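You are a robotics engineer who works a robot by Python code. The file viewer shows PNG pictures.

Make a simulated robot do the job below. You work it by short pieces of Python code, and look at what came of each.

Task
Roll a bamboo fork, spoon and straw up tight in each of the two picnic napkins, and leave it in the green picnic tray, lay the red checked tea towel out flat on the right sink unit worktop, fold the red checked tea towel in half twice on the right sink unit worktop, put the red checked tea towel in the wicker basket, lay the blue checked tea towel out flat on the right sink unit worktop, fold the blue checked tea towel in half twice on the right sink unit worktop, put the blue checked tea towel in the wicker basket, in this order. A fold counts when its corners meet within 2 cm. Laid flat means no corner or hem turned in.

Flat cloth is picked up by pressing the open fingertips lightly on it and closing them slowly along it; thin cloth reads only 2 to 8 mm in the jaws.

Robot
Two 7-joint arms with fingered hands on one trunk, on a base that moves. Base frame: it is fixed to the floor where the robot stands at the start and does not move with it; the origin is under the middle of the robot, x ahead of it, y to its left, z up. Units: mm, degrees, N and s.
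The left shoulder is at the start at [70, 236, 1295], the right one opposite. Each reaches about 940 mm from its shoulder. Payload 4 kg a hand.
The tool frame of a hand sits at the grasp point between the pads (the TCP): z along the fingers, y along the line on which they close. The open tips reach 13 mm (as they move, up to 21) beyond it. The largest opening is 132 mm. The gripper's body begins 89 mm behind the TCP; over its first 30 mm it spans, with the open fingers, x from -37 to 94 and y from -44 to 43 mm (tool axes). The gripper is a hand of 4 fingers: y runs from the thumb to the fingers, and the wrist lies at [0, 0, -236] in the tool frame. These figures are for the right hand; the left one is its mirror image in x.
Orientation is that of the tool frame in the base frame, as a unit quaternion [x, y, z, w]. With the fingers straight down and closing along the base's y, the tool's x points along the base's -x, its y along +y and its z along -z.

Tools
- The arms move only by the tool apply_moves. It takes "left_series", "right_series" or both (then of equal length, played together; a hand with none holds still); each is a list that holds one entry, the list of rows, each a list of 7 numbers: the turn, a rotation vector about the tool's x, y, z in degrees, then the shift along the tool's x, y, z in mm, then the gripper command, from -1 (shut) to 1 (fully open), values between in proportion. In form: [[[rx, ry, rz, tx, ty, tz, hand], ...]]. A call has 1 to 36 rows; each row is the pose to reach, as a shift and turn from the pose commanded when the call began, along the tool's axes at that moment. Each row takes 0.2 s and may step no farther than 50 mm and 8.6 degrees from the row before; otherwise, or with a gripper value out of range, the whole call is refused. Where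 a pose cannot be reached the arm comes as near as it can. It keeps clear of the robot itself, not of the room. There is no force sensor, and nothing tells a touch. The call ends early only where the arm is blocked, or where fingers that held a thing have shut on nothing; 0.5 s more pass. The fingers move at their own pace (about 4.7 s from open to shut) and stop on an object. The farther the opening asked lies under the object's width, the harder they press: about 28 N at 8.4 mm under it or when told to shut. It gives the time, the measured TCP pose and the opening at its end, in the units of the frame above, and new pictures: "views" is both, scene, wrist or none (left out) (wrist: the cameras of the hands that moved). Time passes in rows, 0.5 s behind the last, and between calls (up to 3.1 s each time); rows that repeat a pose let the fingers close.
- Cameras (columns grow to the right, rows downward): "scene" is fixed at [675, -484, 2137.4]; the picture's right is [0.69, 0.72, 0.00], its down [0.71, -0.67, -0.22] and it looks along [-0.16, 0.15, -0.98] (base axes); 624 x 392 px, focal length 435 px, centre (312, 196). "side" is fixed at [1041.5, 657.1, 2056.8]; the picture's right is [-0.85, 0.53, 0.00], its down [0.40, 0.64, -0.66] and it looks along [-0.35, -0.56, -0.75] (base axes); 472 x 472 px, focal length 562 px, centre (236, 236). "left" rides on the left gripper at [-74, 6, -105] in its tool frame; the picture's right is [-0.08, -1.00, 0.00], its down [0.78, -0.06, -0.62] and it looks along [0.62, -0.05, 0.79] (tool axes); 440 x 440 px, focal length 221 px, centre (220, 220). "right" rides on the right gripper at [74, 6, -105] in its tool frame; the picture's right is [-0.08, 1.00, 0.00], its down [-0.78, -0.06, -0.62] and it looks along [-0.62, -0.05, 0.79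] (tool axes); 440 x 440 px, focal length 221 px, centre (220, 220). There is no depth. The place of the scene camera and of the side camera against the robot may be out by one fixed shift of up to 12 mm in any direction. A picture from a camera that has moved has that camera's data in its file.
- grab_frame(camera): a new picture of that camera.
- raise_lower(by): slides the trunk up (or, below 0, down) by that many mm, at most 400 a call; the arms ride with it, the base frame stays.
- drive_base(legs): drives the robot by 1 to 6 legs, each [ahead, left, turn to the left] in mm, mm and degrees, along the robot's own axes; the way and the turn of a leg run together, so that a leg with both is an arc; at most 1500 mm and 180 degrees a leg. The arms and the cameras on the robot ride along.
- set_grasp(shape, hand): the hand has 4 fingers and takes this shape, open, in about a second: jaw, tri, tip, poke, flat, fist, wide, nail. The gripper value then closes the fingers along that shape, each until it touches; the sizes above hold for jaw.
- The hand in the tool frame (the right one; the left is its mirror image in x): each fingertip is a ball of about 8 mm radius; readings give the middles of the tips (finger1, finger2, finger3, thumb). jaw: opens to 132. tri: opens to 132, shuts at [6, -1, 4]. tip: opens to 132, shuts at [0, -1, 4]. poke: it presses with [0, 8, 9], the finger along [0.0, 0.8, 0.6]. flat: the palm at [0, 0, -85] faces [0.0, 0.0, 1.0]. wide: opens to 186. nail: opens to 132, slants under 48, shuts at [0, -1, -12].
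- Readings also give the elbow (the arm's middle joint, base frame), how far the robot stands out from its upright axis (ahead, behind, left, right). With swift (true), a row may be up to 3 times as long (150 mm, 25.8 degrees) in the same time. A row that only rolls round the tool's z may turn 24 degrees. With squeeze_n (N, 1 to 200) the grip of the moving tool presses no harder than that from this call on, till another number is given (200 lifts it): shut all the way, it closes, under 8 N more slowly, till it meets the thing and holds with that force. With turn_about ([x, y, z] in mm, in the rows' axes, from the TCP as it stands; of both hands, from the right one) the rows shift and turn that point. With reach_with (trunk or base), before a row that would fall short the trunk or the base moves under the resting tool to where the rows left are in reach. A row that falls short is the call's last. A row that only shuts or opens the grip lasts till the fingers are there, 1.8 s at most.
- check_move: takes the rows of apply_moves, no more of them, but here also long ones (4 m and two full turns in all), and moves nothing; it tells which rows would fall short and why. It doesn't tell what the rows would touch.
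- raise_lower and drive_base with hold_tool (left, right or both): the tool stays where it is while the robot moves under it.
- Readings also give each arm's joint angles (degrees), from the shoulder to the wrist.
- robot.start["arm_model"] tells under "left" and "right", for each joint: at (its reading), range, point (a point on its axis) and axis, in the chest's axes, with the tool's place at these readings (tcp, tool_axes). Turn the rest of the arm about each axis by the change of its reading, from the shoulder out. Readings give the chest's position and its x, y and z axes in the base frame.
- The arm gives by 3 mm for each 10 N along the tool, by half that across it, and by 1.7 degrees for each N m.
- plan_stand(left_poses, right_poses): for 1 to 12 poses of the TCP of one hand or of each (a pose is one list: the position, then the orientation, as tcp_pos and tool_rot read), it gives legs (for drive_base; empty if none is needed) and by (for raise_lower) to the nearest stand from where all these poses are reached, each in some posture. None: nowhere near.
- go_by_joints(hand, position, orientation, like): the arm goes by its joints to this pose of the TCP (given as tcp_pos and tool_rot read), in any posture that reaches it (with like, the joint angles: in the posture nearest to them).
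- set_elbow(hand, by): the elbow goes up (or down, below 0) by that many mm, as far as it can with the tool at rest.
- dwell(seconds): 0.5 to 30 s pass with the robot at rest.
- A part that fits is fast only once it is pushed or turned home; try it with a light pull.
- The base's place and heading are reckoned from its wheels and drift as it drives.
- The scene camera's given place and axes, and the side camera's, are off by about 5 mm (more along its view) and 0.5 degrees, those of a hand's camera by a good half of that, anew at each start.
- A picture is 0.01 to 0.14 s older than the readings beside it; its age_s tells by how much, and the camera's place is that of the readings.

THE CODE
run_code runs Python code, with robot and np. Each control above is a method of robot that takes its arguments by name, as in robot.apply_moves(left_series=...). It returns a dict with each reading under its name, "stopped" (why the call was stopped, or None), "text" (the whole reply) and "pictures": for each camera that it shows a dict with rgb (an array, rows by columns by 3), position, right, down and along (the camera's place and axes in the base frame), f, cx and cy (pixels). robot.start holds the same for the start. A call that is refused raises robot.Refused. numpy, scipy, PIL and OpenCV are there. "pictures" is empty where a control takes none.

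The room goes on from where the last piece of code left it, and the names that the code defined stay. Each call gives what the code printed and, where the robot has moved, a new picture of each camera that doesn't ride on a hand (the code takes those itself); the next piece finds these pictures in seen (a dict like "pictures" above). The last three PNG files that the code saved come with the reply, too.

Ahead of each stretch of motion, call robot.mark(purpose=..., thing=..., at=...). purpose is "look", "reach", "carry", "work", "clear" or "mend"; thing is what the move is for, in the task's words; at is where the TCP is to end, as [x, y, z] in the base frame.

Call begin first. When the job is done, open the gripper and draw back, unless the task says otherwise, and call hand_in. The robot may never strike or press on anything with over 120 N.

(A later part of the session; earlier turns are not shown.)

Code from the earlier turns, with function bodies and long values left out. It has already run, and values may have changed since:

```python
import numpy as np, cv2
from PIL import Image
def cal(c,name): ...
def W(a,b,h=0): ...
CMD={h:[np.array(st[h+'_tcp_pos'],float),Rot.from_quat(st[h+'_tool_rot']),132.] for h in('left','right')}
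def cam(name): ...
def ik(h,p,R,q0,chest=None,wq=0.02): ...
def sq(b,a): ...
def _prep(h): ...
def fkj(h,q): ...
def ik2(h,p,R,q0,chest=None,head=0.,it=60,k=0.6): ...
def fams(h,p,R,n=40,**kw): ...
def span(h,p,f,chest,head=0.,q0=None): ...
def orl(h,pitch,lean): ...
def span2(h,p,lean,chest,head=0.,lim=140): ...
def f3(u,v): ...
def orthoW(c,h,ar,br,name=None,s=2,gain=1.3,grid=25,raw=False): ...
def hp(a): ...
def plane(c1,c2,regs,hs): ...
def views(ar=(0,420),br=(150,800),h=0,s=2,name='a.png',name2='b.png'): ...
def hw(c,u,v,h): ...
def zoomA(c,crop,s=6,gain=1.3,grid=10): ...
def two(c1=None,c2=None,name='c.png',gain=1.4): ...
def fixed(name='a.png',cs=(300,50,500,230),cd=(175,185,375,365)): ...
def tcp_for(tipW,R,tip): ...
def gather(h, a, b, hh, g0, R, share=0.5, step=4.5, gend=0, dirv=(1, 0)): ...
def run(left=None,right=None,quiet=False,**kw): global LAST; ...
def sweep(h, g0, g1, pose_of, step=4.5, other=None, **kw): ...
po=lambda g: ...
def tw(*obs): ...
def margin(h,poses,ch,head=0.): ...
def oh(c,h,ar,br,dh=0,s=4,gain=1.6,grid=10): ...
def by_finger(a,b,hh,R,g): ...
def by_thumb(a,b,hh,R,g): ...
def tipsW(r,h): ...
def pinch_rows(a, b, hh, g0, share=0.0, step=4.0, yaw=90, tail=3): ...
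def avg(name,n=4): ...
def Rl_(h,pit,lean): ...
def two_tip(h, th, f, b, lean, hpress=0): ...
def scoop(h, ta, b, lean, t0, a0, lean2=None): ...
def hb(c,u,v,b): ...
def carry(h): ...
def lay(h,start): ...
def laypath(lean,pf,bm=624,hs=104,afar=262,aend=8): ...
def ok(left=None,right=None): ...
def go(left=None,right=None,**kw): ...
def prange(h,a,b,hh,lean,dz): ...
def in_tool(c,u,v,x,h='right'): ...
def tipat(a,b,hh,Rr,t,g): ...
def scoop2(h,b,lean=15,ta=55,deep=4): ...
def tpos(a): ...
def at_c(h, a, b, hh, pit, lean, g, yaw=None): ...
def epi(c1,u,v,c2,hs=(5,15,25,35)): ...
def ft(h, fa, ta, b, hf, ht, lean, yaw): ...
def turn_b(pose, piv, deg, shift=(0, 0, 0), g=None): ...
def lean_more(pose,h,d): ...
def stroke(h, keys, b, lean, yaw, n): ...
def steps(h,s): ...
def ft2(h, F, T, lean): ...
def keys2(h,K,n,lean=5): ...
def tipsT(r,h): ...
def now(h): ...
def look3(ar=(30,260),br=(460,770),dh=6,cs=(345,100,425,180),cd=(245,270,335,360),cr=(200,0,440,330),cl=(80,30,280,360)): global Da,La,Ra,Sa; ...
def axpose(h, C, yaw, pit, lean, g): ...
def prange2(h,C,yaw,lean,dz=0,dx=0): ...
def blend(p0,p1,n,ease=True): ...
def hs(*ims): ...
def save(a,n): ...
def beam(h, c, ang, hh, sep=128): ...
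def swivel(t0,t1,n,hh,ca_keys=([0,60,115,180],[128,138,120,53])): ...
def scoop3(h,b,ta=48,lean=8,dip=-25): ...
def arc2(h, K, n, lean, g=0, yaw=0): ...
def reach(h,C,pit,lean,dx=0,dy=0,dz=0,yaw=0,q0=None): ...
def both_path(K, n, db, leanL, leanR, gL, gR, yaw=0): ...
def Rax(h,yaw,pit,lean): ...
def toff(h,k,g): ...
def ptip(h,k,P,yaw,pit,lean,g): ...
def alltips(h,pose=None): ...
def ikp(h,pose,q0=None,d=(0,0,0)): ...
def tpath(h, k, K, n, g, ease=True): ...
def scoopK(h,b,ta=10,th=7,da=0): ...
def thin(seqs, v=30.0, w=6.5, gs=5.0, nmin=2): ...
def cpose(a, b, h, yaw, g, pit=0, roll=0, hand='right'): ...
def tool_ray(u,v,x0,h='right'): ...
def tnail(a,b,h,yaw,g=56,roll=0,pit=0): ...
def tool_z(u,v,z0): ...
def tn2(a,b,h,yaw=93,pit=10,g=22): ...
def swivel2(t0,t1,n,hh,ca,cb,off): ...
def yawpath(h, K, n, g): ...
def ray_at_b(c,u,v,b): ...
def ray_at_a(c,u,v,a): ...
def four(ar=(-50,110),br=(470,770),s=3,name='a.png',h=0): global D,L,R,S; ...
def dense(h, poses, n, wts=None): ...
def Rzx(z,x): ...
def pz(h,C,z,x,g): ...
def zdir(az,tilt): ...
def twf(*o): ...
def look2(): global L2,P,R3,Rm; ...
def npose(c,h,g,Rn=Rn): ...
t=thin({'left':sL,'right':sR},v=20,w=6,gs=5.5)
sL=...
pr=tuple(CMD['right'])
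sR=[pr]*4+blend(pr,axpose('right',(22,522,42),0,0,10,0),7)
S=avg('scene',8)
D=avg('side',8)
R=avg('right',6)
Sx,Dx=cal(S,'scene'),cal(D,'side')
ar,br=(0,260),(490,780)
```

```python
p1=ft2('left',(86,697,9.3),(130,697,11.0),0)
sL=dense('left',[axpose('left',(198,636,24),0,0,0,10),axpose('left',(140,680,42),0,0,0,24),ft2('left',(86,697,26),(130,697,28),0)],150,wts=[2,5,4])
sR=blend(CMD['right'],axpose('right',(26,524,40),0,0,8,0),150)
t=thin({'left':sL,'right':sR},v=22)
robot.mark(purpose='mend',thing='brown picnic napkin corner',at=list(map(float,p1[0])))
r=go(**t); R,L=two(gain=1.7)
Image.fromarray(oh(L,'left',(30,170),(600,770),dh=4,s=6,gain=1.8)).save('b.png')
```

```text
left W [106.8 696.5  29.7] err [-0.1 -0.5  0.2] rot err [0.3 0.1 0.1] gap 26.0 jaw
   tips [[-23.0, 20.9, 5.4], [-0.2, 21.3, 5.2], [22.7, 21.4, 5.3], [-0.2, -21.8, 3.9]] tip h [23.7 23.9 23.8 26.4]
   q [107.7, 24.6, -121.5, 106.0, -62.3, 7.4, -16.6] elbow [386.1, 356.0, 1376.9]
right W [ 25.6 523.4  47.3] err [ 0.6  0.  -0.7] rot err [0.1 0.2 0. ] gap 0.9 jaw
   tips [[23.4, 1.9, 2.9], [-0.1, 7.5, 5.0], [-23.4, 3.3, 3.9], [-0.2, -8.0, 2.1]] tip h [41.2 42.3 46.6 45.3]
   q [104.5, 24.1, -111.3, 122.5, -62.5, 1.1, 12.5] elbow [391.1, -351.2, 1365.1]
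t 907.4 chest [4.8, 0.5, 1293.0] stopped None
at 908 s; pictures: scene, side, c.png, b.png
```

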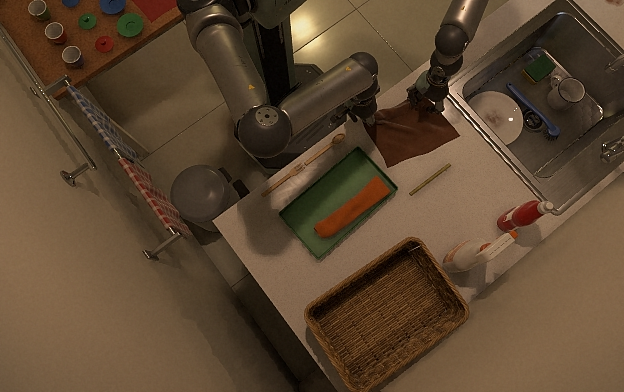

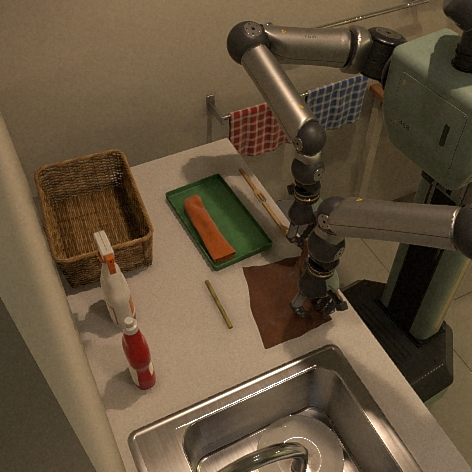

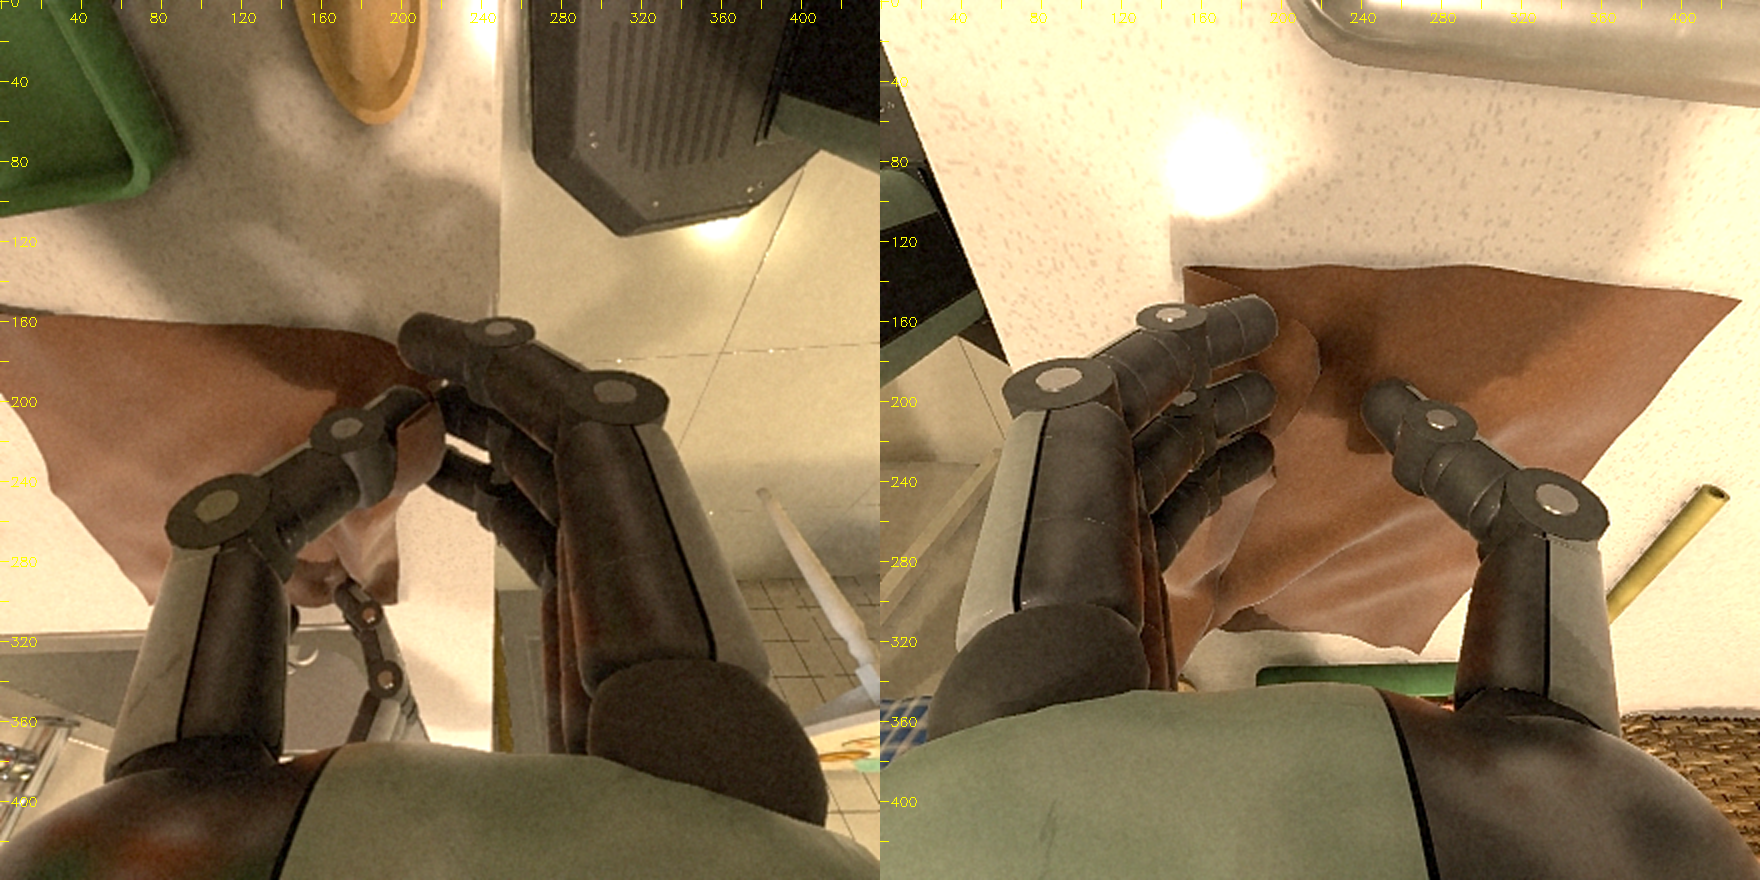

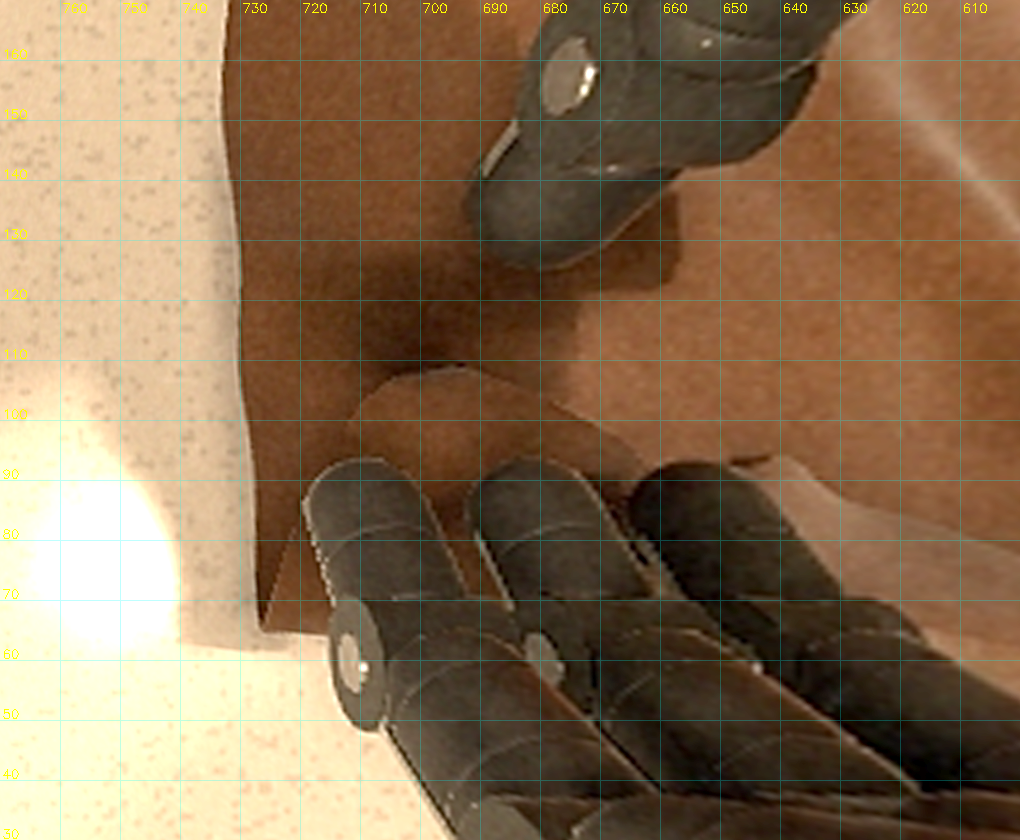

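```python
b_=699
K=[now('left'),(78,b_,16,122,b_,18),(77,b_,9.6,120,b_,10.8),(77,b_,9.3,112,b_,10.6),(77,b_,9.3,102,b_,10.6),(77.5,b_,9.5,96,b_,11)]
t=thin({'left':keys2('left',K,100,0)},v=8,gs=4.5)
e=axpose('left',(86.5,b_,10.2),0,-2,0,0); t['left']+=[e,e]
r=go(**t,squeeze_n=8); R,L=two(gain=1.9)
```

```text
left W [ 85.5 698.3  13.4] err [ 0.1 -0.7  0.7] rot err [ 0.  -0.   0.1] gap 9.9 jaw
   tips [[-23.1, 12.2, 3.2], [0.0, 11.1, 2.8], [22.7, 10.1, 3.1], [0.7, -8.8, 1.3]] tip h [ 9.8 10.2  9.9 12.4]
   q [106.2, 26.1, -122.0, 110.1, -61.6, 3.3, -14.5] elbow [386.1, 363.9, 1368.0]
t 913.4 chest [4.8, 0.2, 1293.1] stopped None
at 914 s; pictures: scene, side, c.png
```

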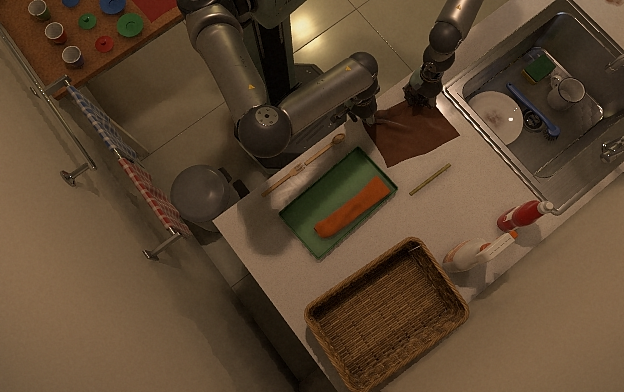

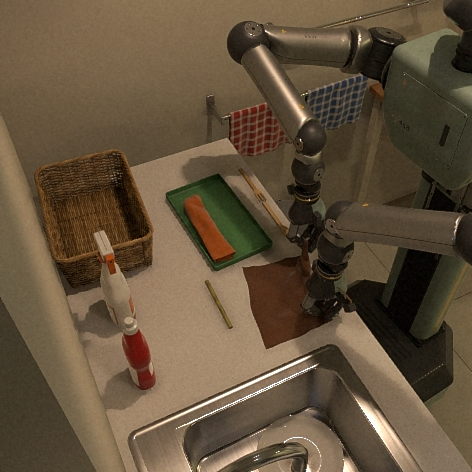

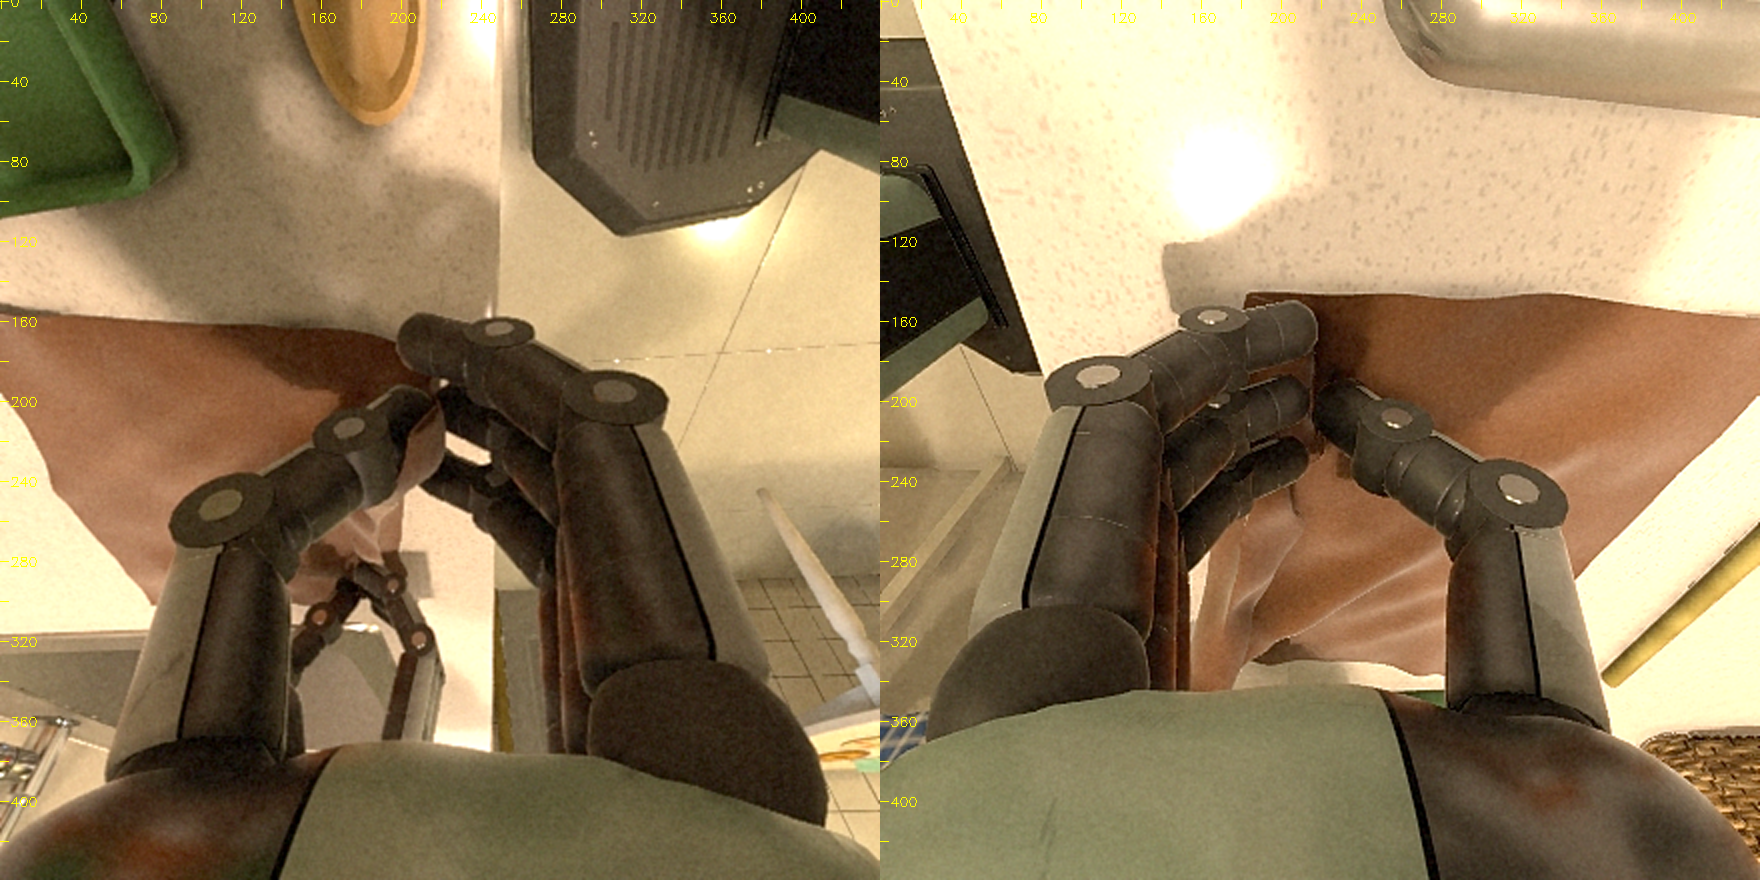

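```python
sL=dense('left',[axpose('left',(85,700,20),0,-2,0,0),axpose('left',(68,706,40),0,-2,2,0),axpose('left',(36,718,42),0,-2,4,0)],100)
t=thin({'left':sL},v=9)
r=go(**t); R,L=two(gain=1.7); S,D=fixed(cs=(350,40,490,180),cd=(220,230,360,370))
```

```text
left W [ 35.2 717.9  44.8] err [ 0.4 -0.4  0.3] rot err [-0.  -0.  -0.1] gap 1.5 jaw
   tips [[-23.3, 6.0, 4.6], [0.0, 10.4, 4.7], [22.8, 4.5, 4.0], [0.2, -6.1, 2.5]] tip h [38.4 39.8 42.2 42.5]
   q [110.8, 36.7, -121.2, 123.5, -61.4, 2.7, -12.4] elbow [351.2, 421.0, 1383.0]
t 919.2 chest [4.4, 0.4, 1293.2] stopped None
at 921 s; pictures: scene, side, c.png, a.png
```

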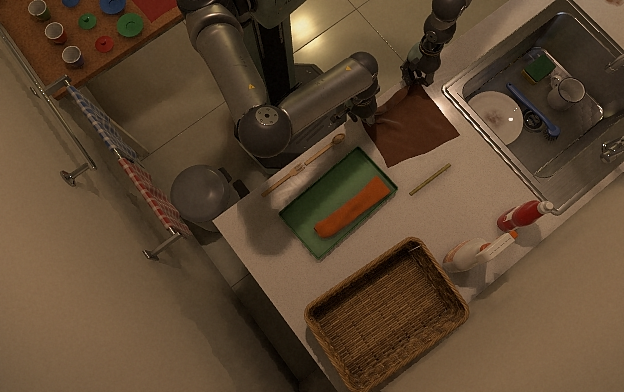

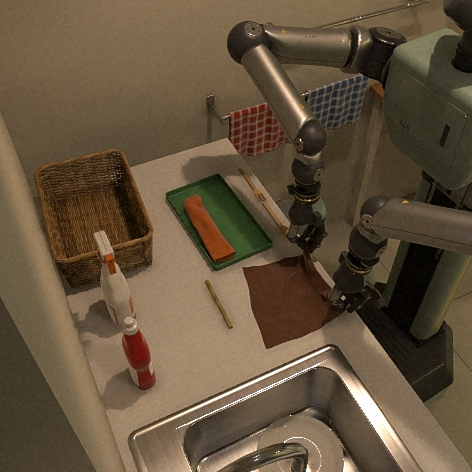

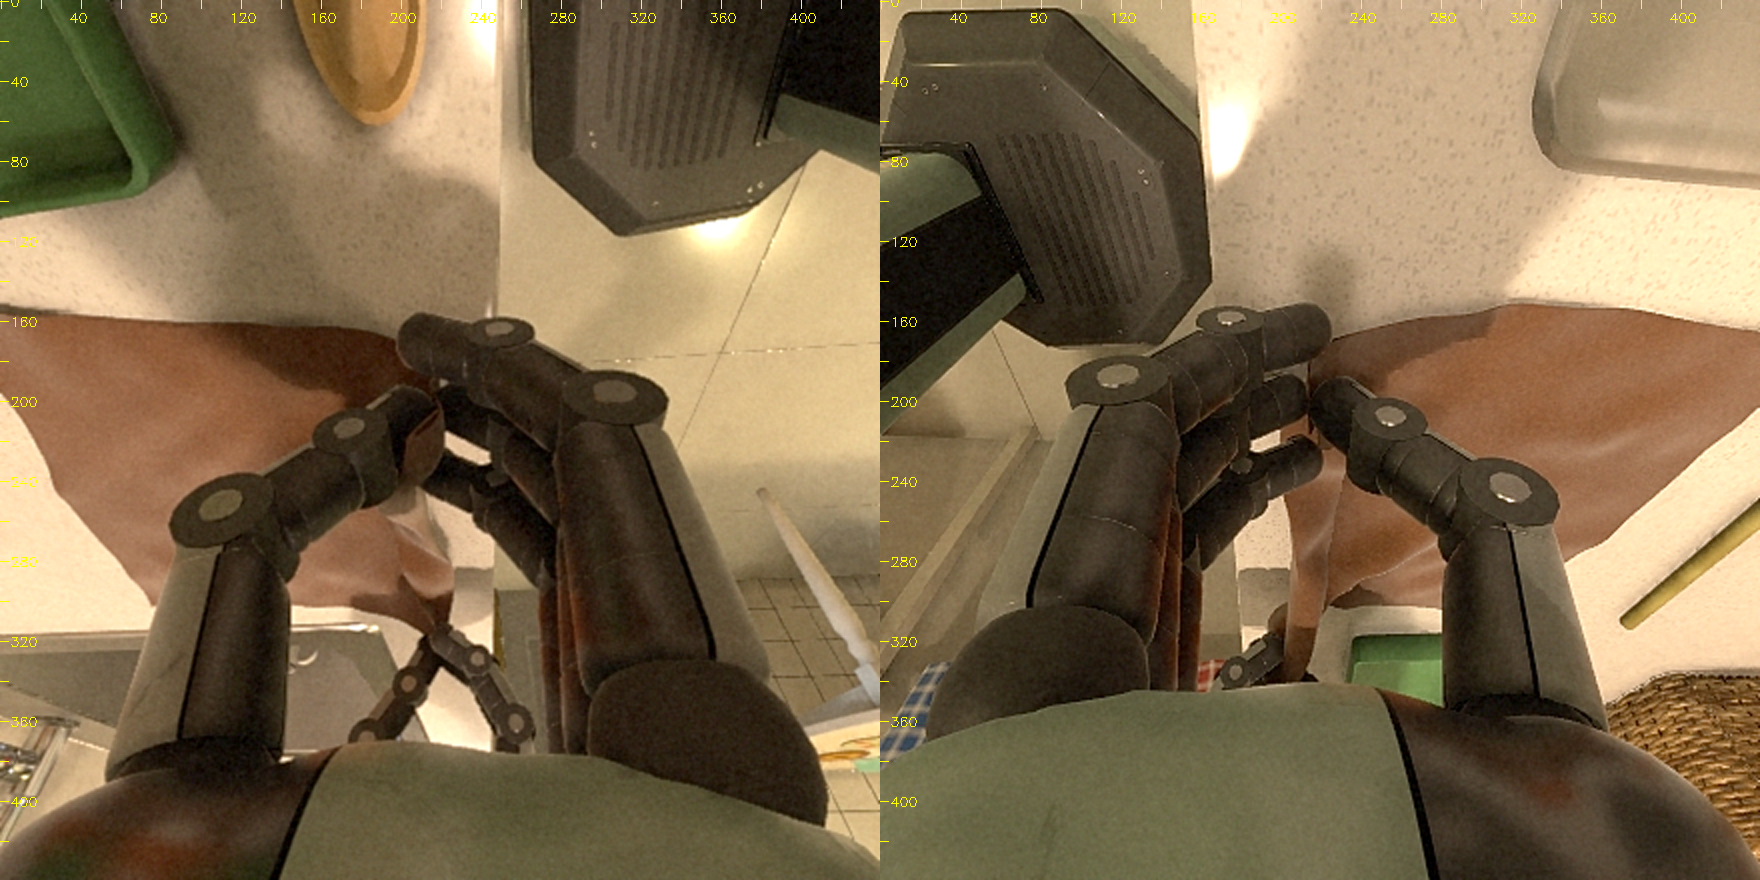

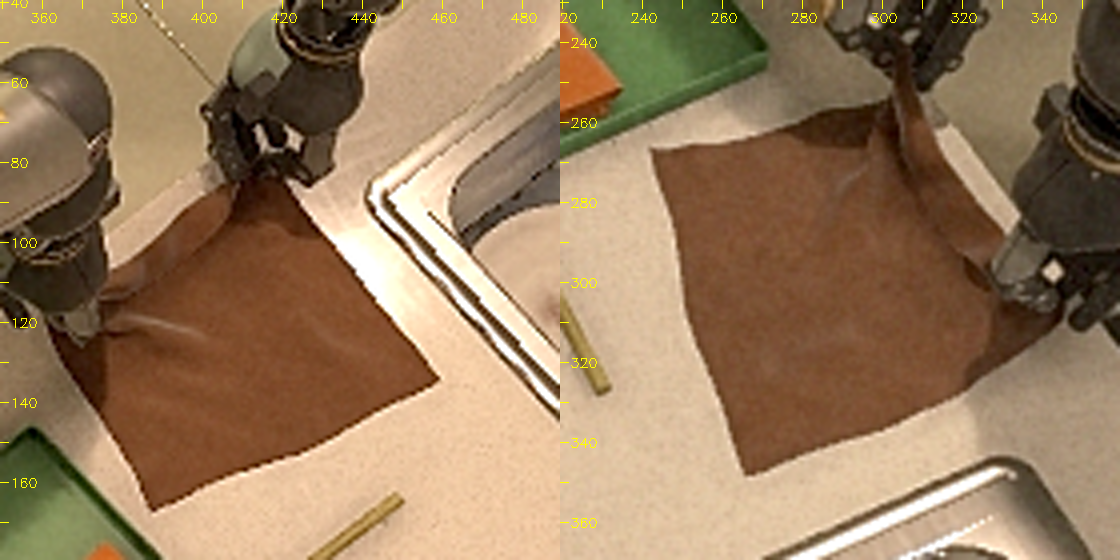

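```python
sL=dense('left',[axpose('left',(16,724,26),0,-6,4,0),axpose('left',(10,726,13),0,-8,4,0),axpose('left',(2,726,14),0,-8,4,24),axpose('left',(0,730,45),0,-6,4,30),axpose('left',(40,790,95),0,0,8,40)],240,wts=[2,2,4,2,4])
sR=dense('right',[axpose('right',(28,520,26),0,0,6,0),axpose('right',(28,520,15),0,0,5,0),axpose('right',(24,520,16),0,0,5,26),axpose('right',(28,518,48),0,0,5,30),axpose('right',(130,510,65),0,0,2,10)],240,wts=[2,2,4,2,4])
t=thin({'left':sL,'right':sR},v=22,gs=5.5)
robot.mark(purpose='mend',thing='brown picnic napkin',at=list(map(float,sR[120][0])))
r=go(**t); R,L=two(gain=1.7); S,D=fixed(cs=(350,40,490,180),cd=(220,230,360,370))
```

```text
left W [ 39.4 789.7  97.4] err [ 0.4 -0.9 -0.1] rot err [ 0.   0.4 -0.1] gap 38.3 jaw
   tips [[-23.8, 27.7, 5.5], [-0.1, 27.2, 5.1], [23.3, 27.8, 5.7], [-0.1, -29.0, 4.1]] tip h [88.5 92.3 95.1 93.3]
   q [118.9, 51.2, -122.1, 122.2, -65.6, 13.8, -26.5] elbow [286.9, 488.9, 1394.1]
right W [129.1 509.8  73.1] err [ 0.1 -0.   0.1] rot err [ 0.2 -0.3 -0.2] gap 11.2 jaw
   tips [[22.9, 13.0, 4.8], [-0.5, 12.5, 5.3], [-22.9, 13.9, 4.9], [0.5, -14.0, 3.0]] tip h [67.3 67.8 69.1 70.1]
   q [108.0, 20.1, -113.6, 102.3, -67.2, 12.6, -2.9] elbow [393.0, -328.1, 1386.0]
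t 925.0 chest [4.6, 0.9, 1293.4] stopped None
at 925 s; pictures: scene, side, c.png, a.png
```

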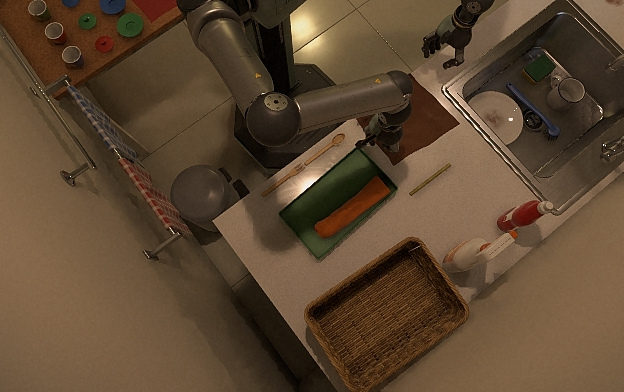

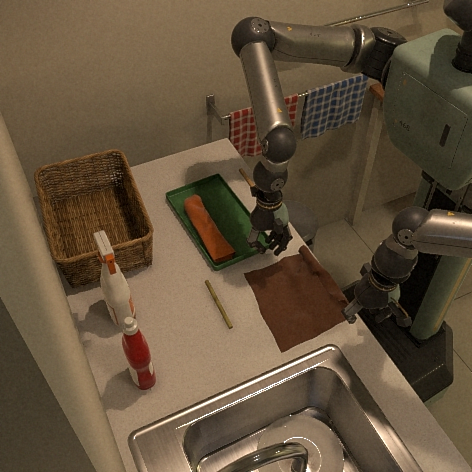

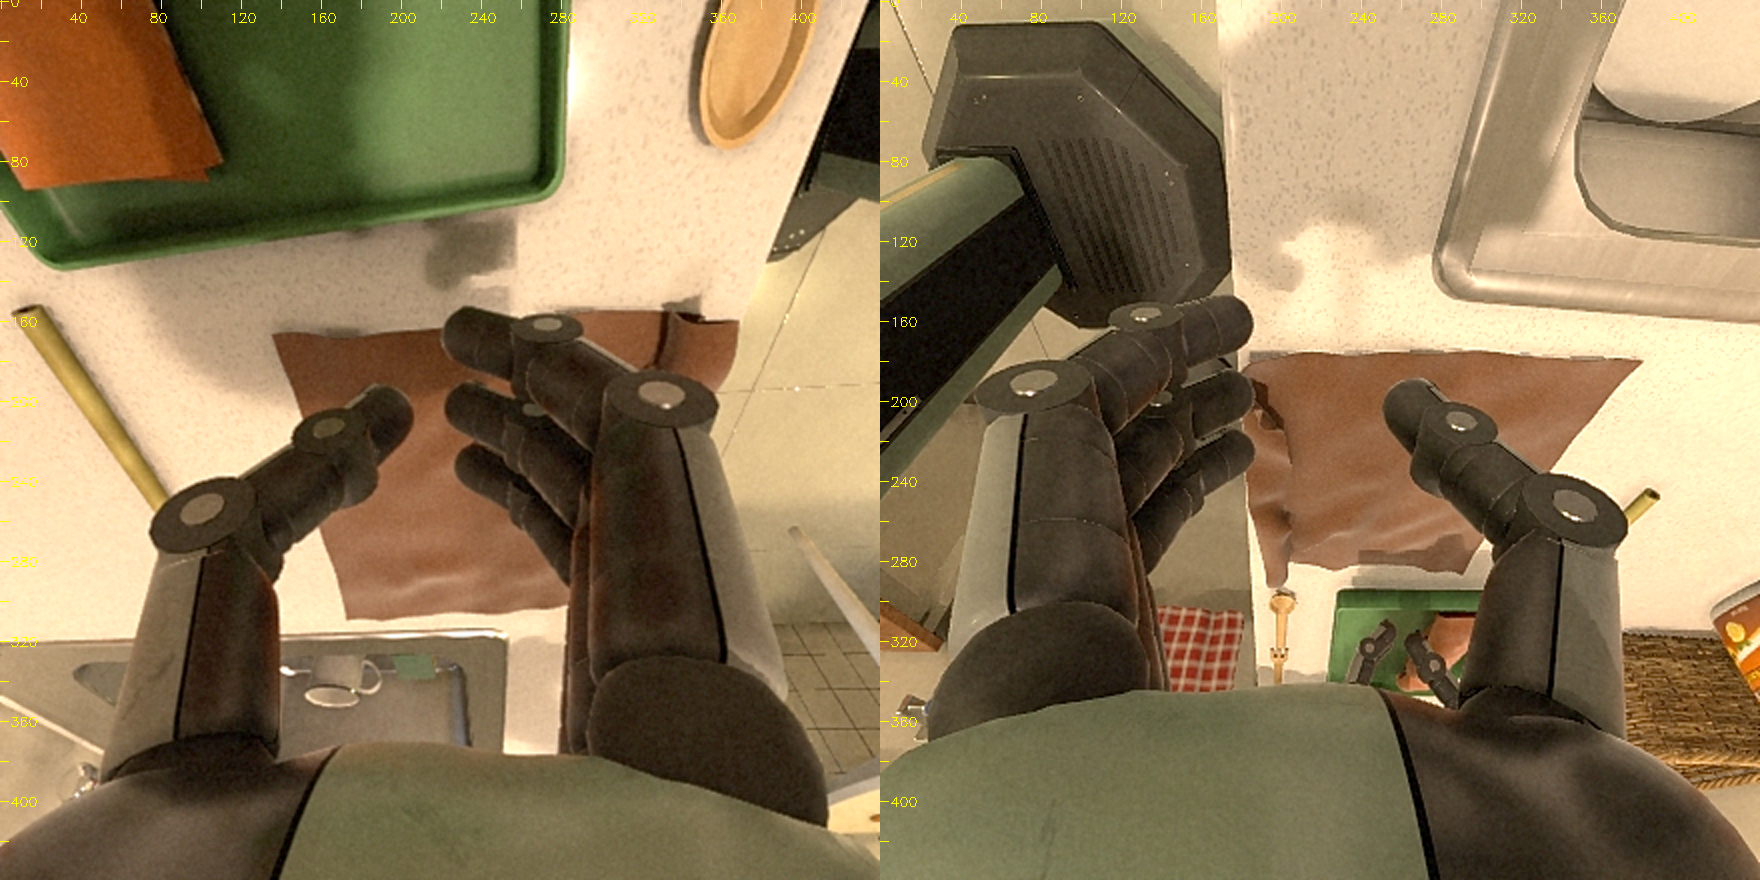

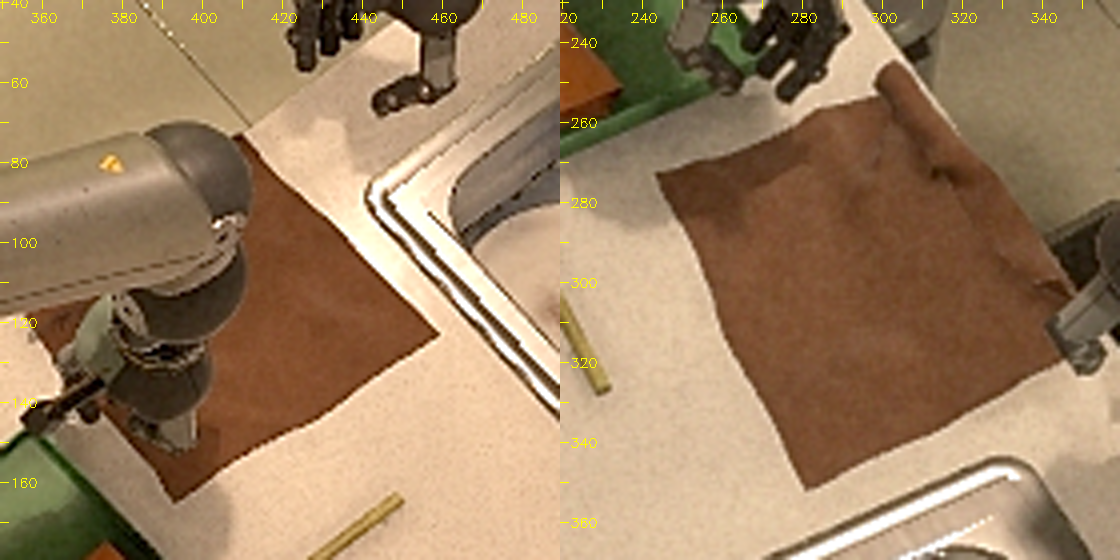

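```python
import inspect
print(now('left'),now('right'))
four(ar=(-40,320),br=(460,820),s=2)
```

```text
[np.float64(10.999999999999918), np.float64(789.9304134495198), np.float64(94.50486596562916), np.float64(68.99999999999994), np.float64(790.0695865504797), np.float64(95.49513403437084)] [np.float64(115.99999999999999), np.float64(510.0174497483511), np.float64(64.50030458649053), np.float64(143.99999999999997), np.float64(509.98255025164866), np.float64(65.4996954135097)]
at 925 s; pictures: a.png
```

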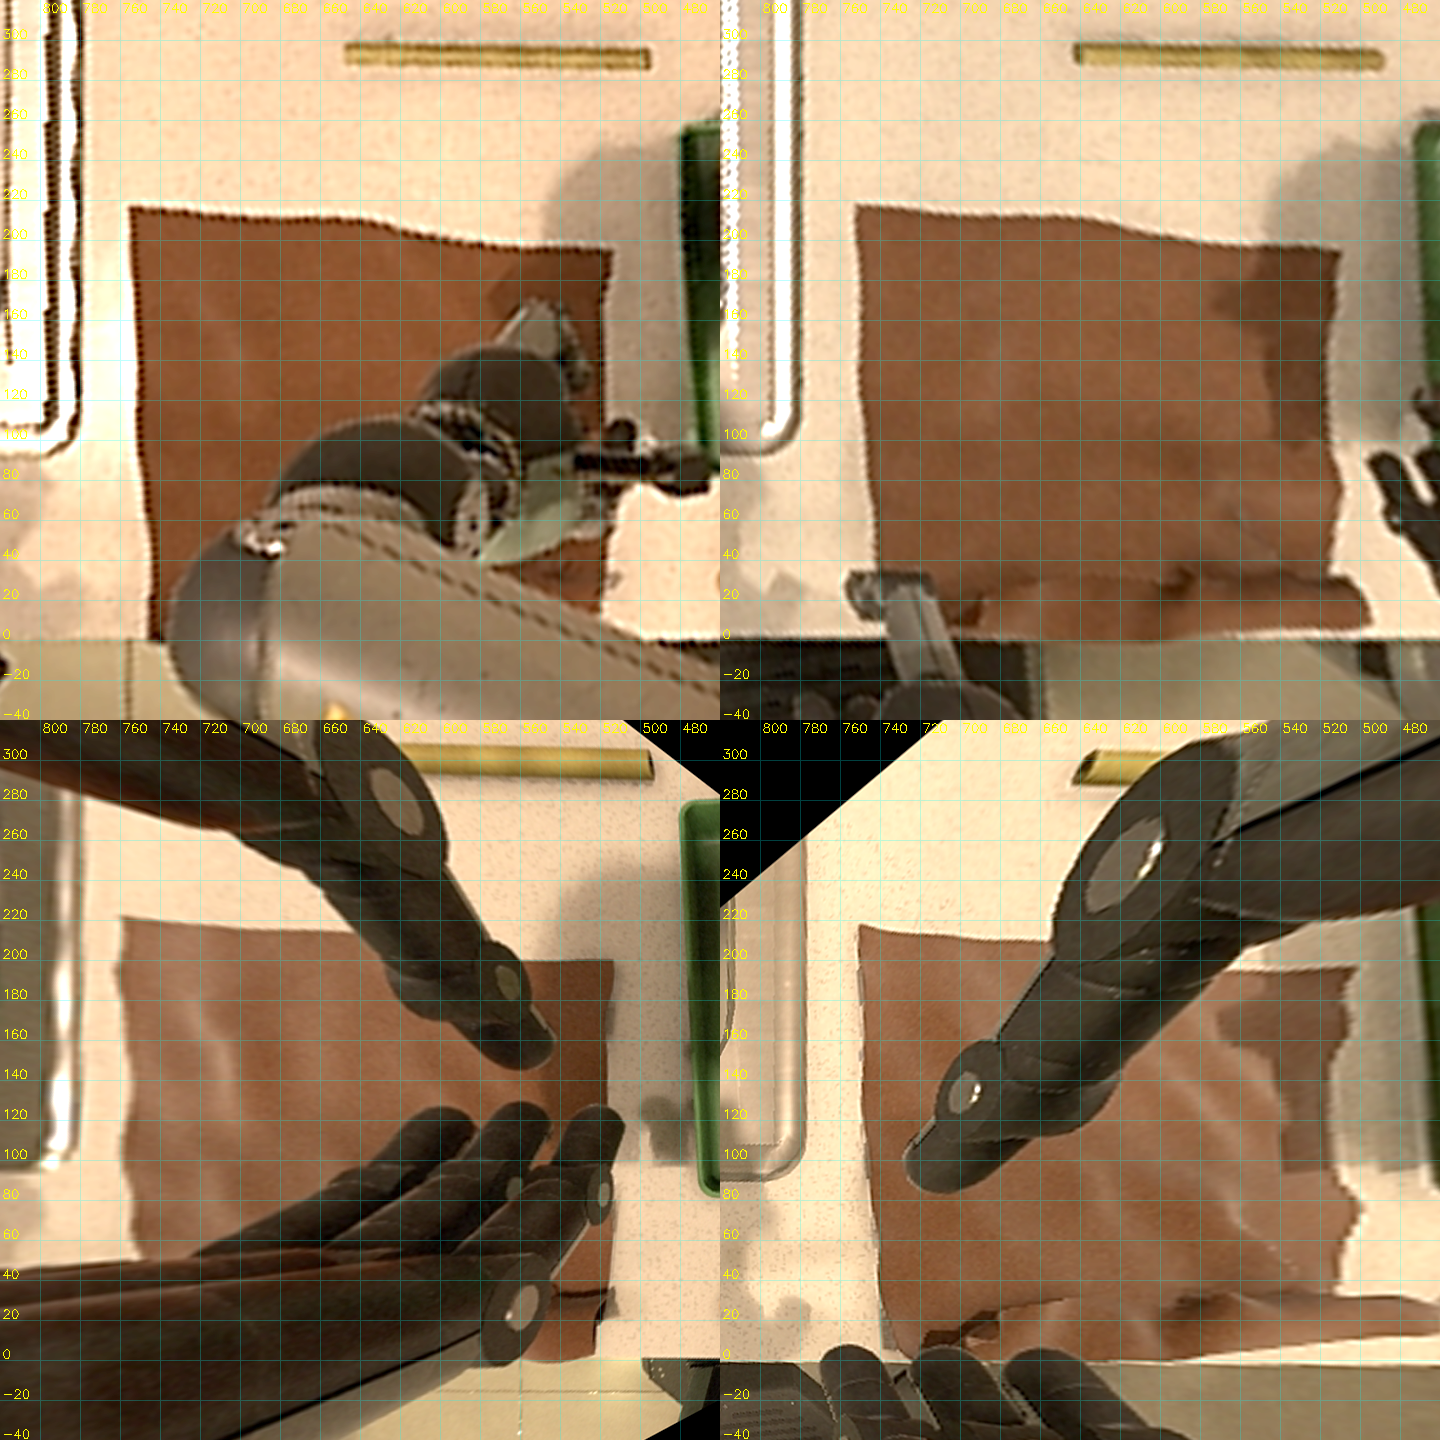

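```python
R,L=two(avg('right',2),avg('left',2))
S,D=fixed(cs=(350,40,490,180),cd=(220,230,360,370))
Image.fromarray(np.hstack([zoomA(cam('scene'),(0,0,624,392),2,1.3,50)])).save('b.png')
```

```text
at 925 s; pictures: c.png, a.png, b.png
```

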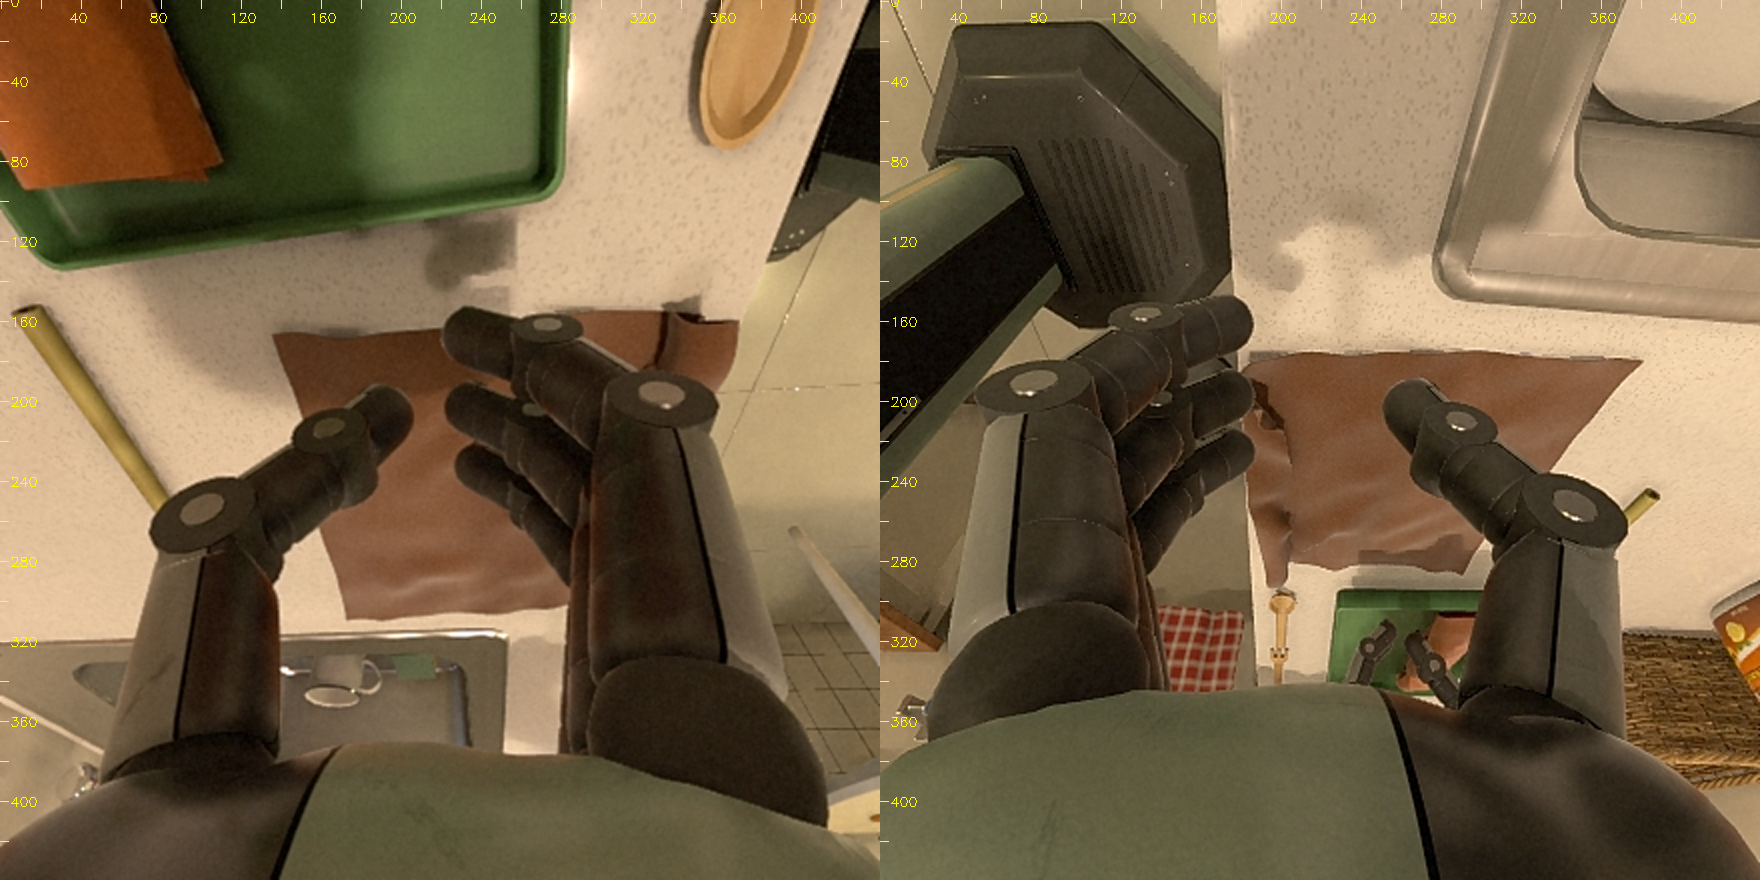

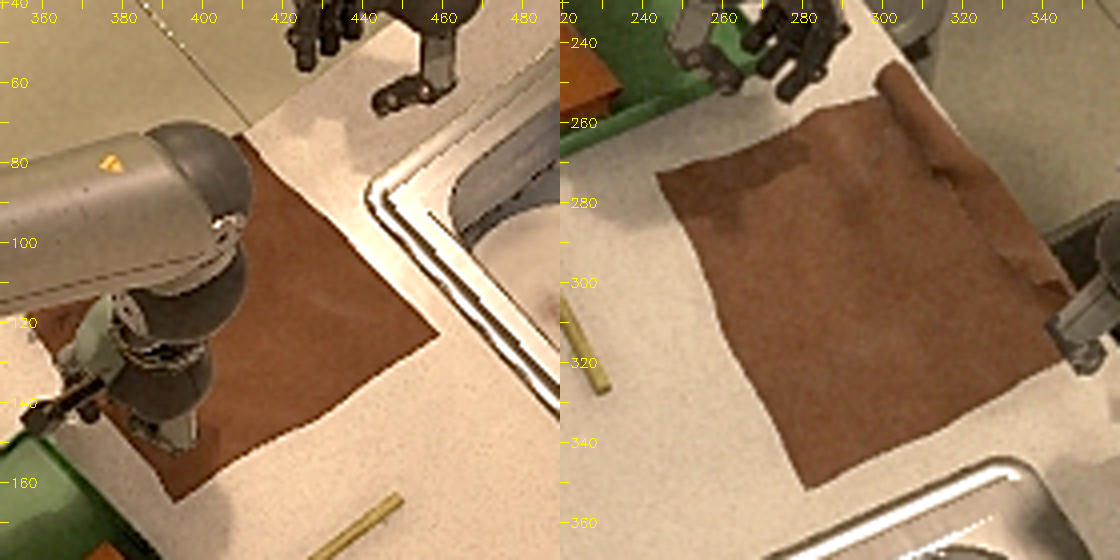

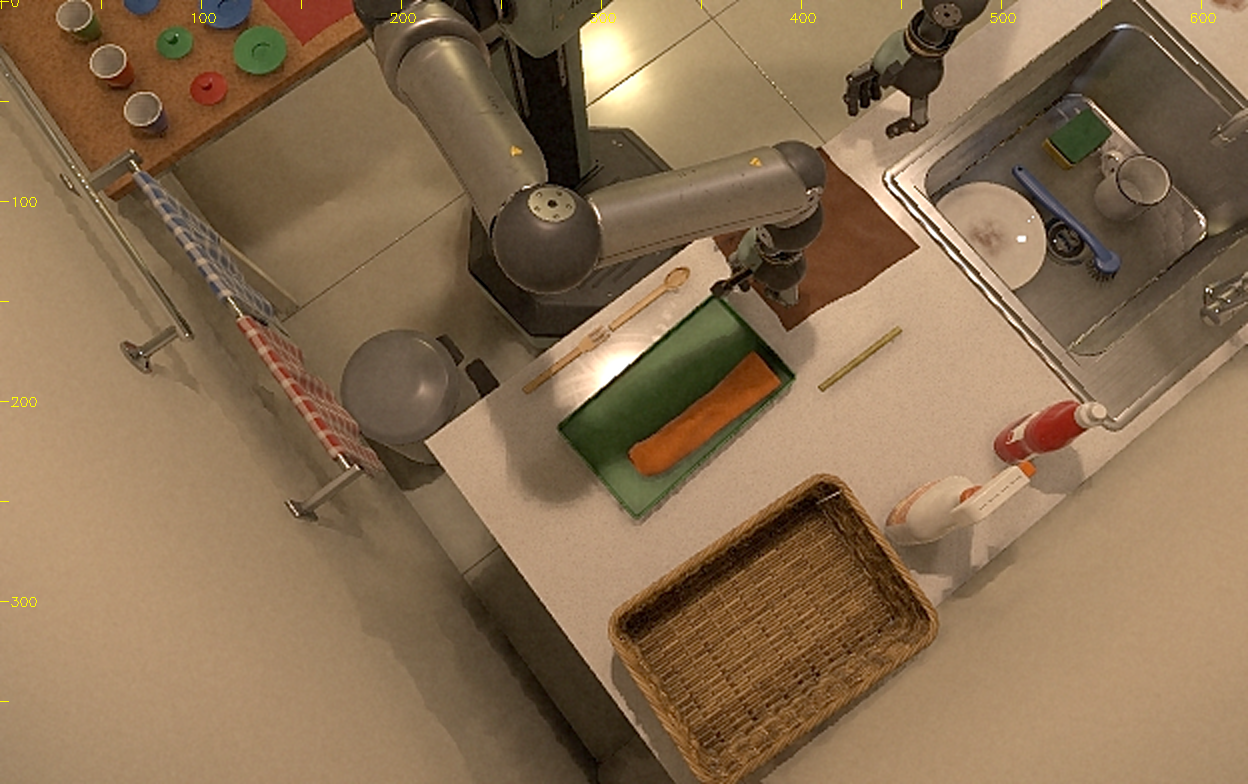

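```python
import datetime
L=avg('left',8); D=avg('side',8)
Image.fromarray(np.hstack([zoomA(L,(165,165,245,305),7,1.7,20),zoomA(D,(290,235,360,333),10,1.6,20)])).save('a.png')
```

```text
at 925 s; pictures: a.png
```

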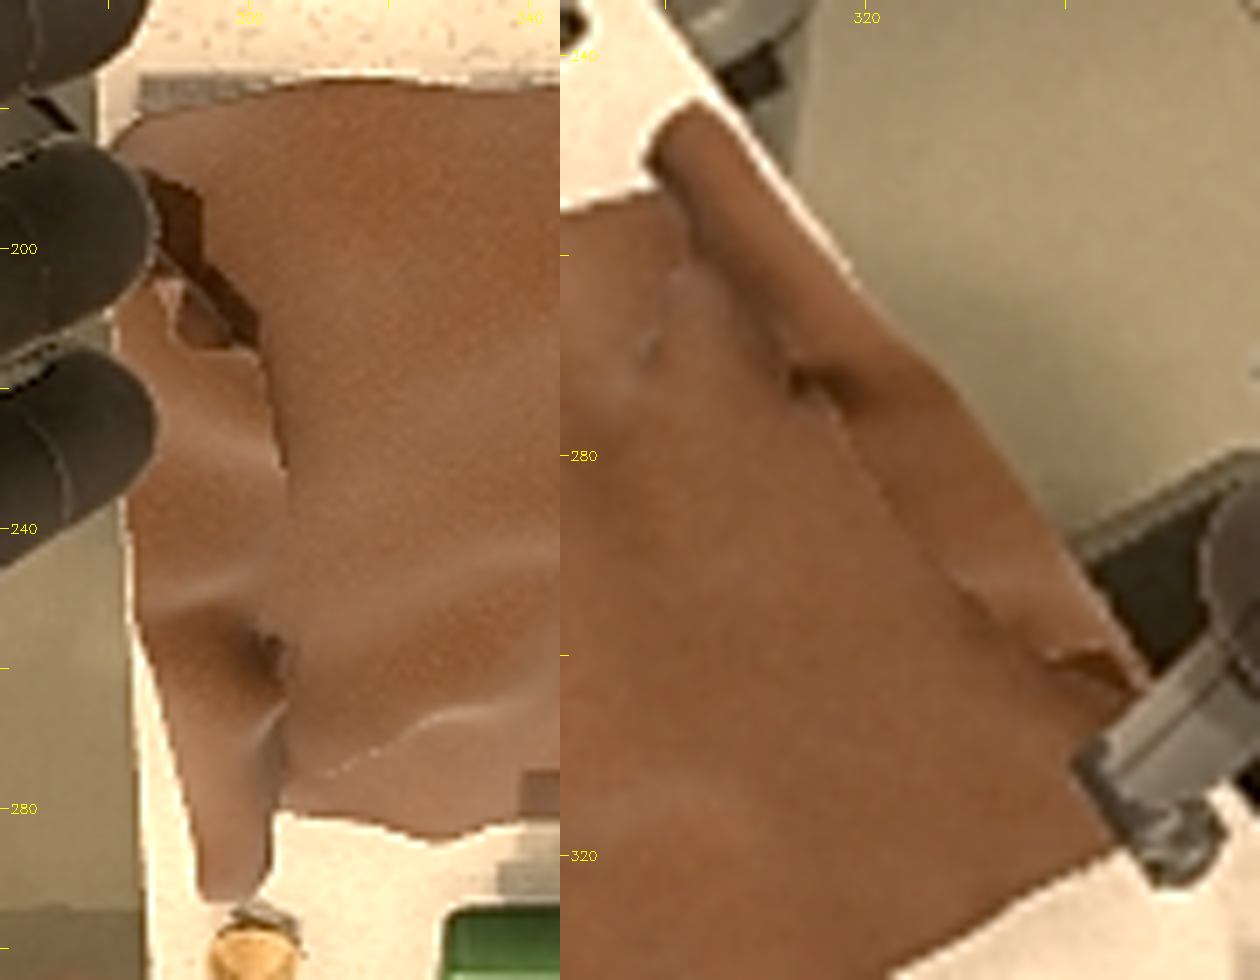

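```python
robot.mark(purpose='mend',thing='brown picnic napkin',at=W(30,568,10).tolist())
sl=dense('left',[ft2('left',(80,720,50),(135,720,50),6),ft2('left',(100,690,16),(155,690,16),6),ft2('left',(100,690,7),(155,690,7),6)],200)
sr=dense('right',[ft2('right',(40,550,52),(82,550,52),3),ft2('right',(12,566,28),(60,566,26),3),ft2('right',(12,566,9.6),(60,566,10.9),3)],200)
r=go(**thin({'left':sl,'right':sr},v=22))
print(tipsT(r,'left'),tipsT(r,'right'))
R,L=two()
```

```text
left W [126.9 689.5  13.6] err [ 0.3 -1.   4.1] rot err [-0.3 -0.1 -0. ] gap 36.7 jaw
   tips [[-22.8, 27.4, 5.4], [-0.6, 27.0, 5.3], [23.3, 27.6, 5.3], [0.4, -28.0, 4.5]] tip h [ 6.5  8.9 11.4  8.5]
   q [103.7, 25.4, -121.1, 98.2, -58.6, 12.2, -23.3] elbow [389.8, 359.9, 1355.8]
right W [ 35.5 565.   18.1] err [ 0.5 -0.8 -0.1] rot err [-0.1 -0.   0.1] gap 29.9 jaw
   tips [[22.8, 23.0, 5.3], [-0.3, 23.0, 5.0], [-22.8, 23.0, 4.9], [0.3, -24.5, 4.3]] tip h [11.5 13.  14.3 13.9]
   q [100.9, 12.2, -112.4, 111.2, -64.7, 1.8, 13.5] elbow [412.0, -280.2, 1349.0]
t 927.7 chest [3.5, 0.7, 1294.7] stopped None
[[ 99.3 711.6   8.5]
 [ 99.7 689.5  10.9]
 [ 99.2 665.8  13.4]
 [154.8 688.6  10.5]] [[ 12.5 542.5   8. ]
 [ 12.5 565.6   9.5]
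 [ 12.5 588.1  10.8]
 [ 60.  564.9  10.4]]
at 928 s; pictures: scene, side, c.png
```

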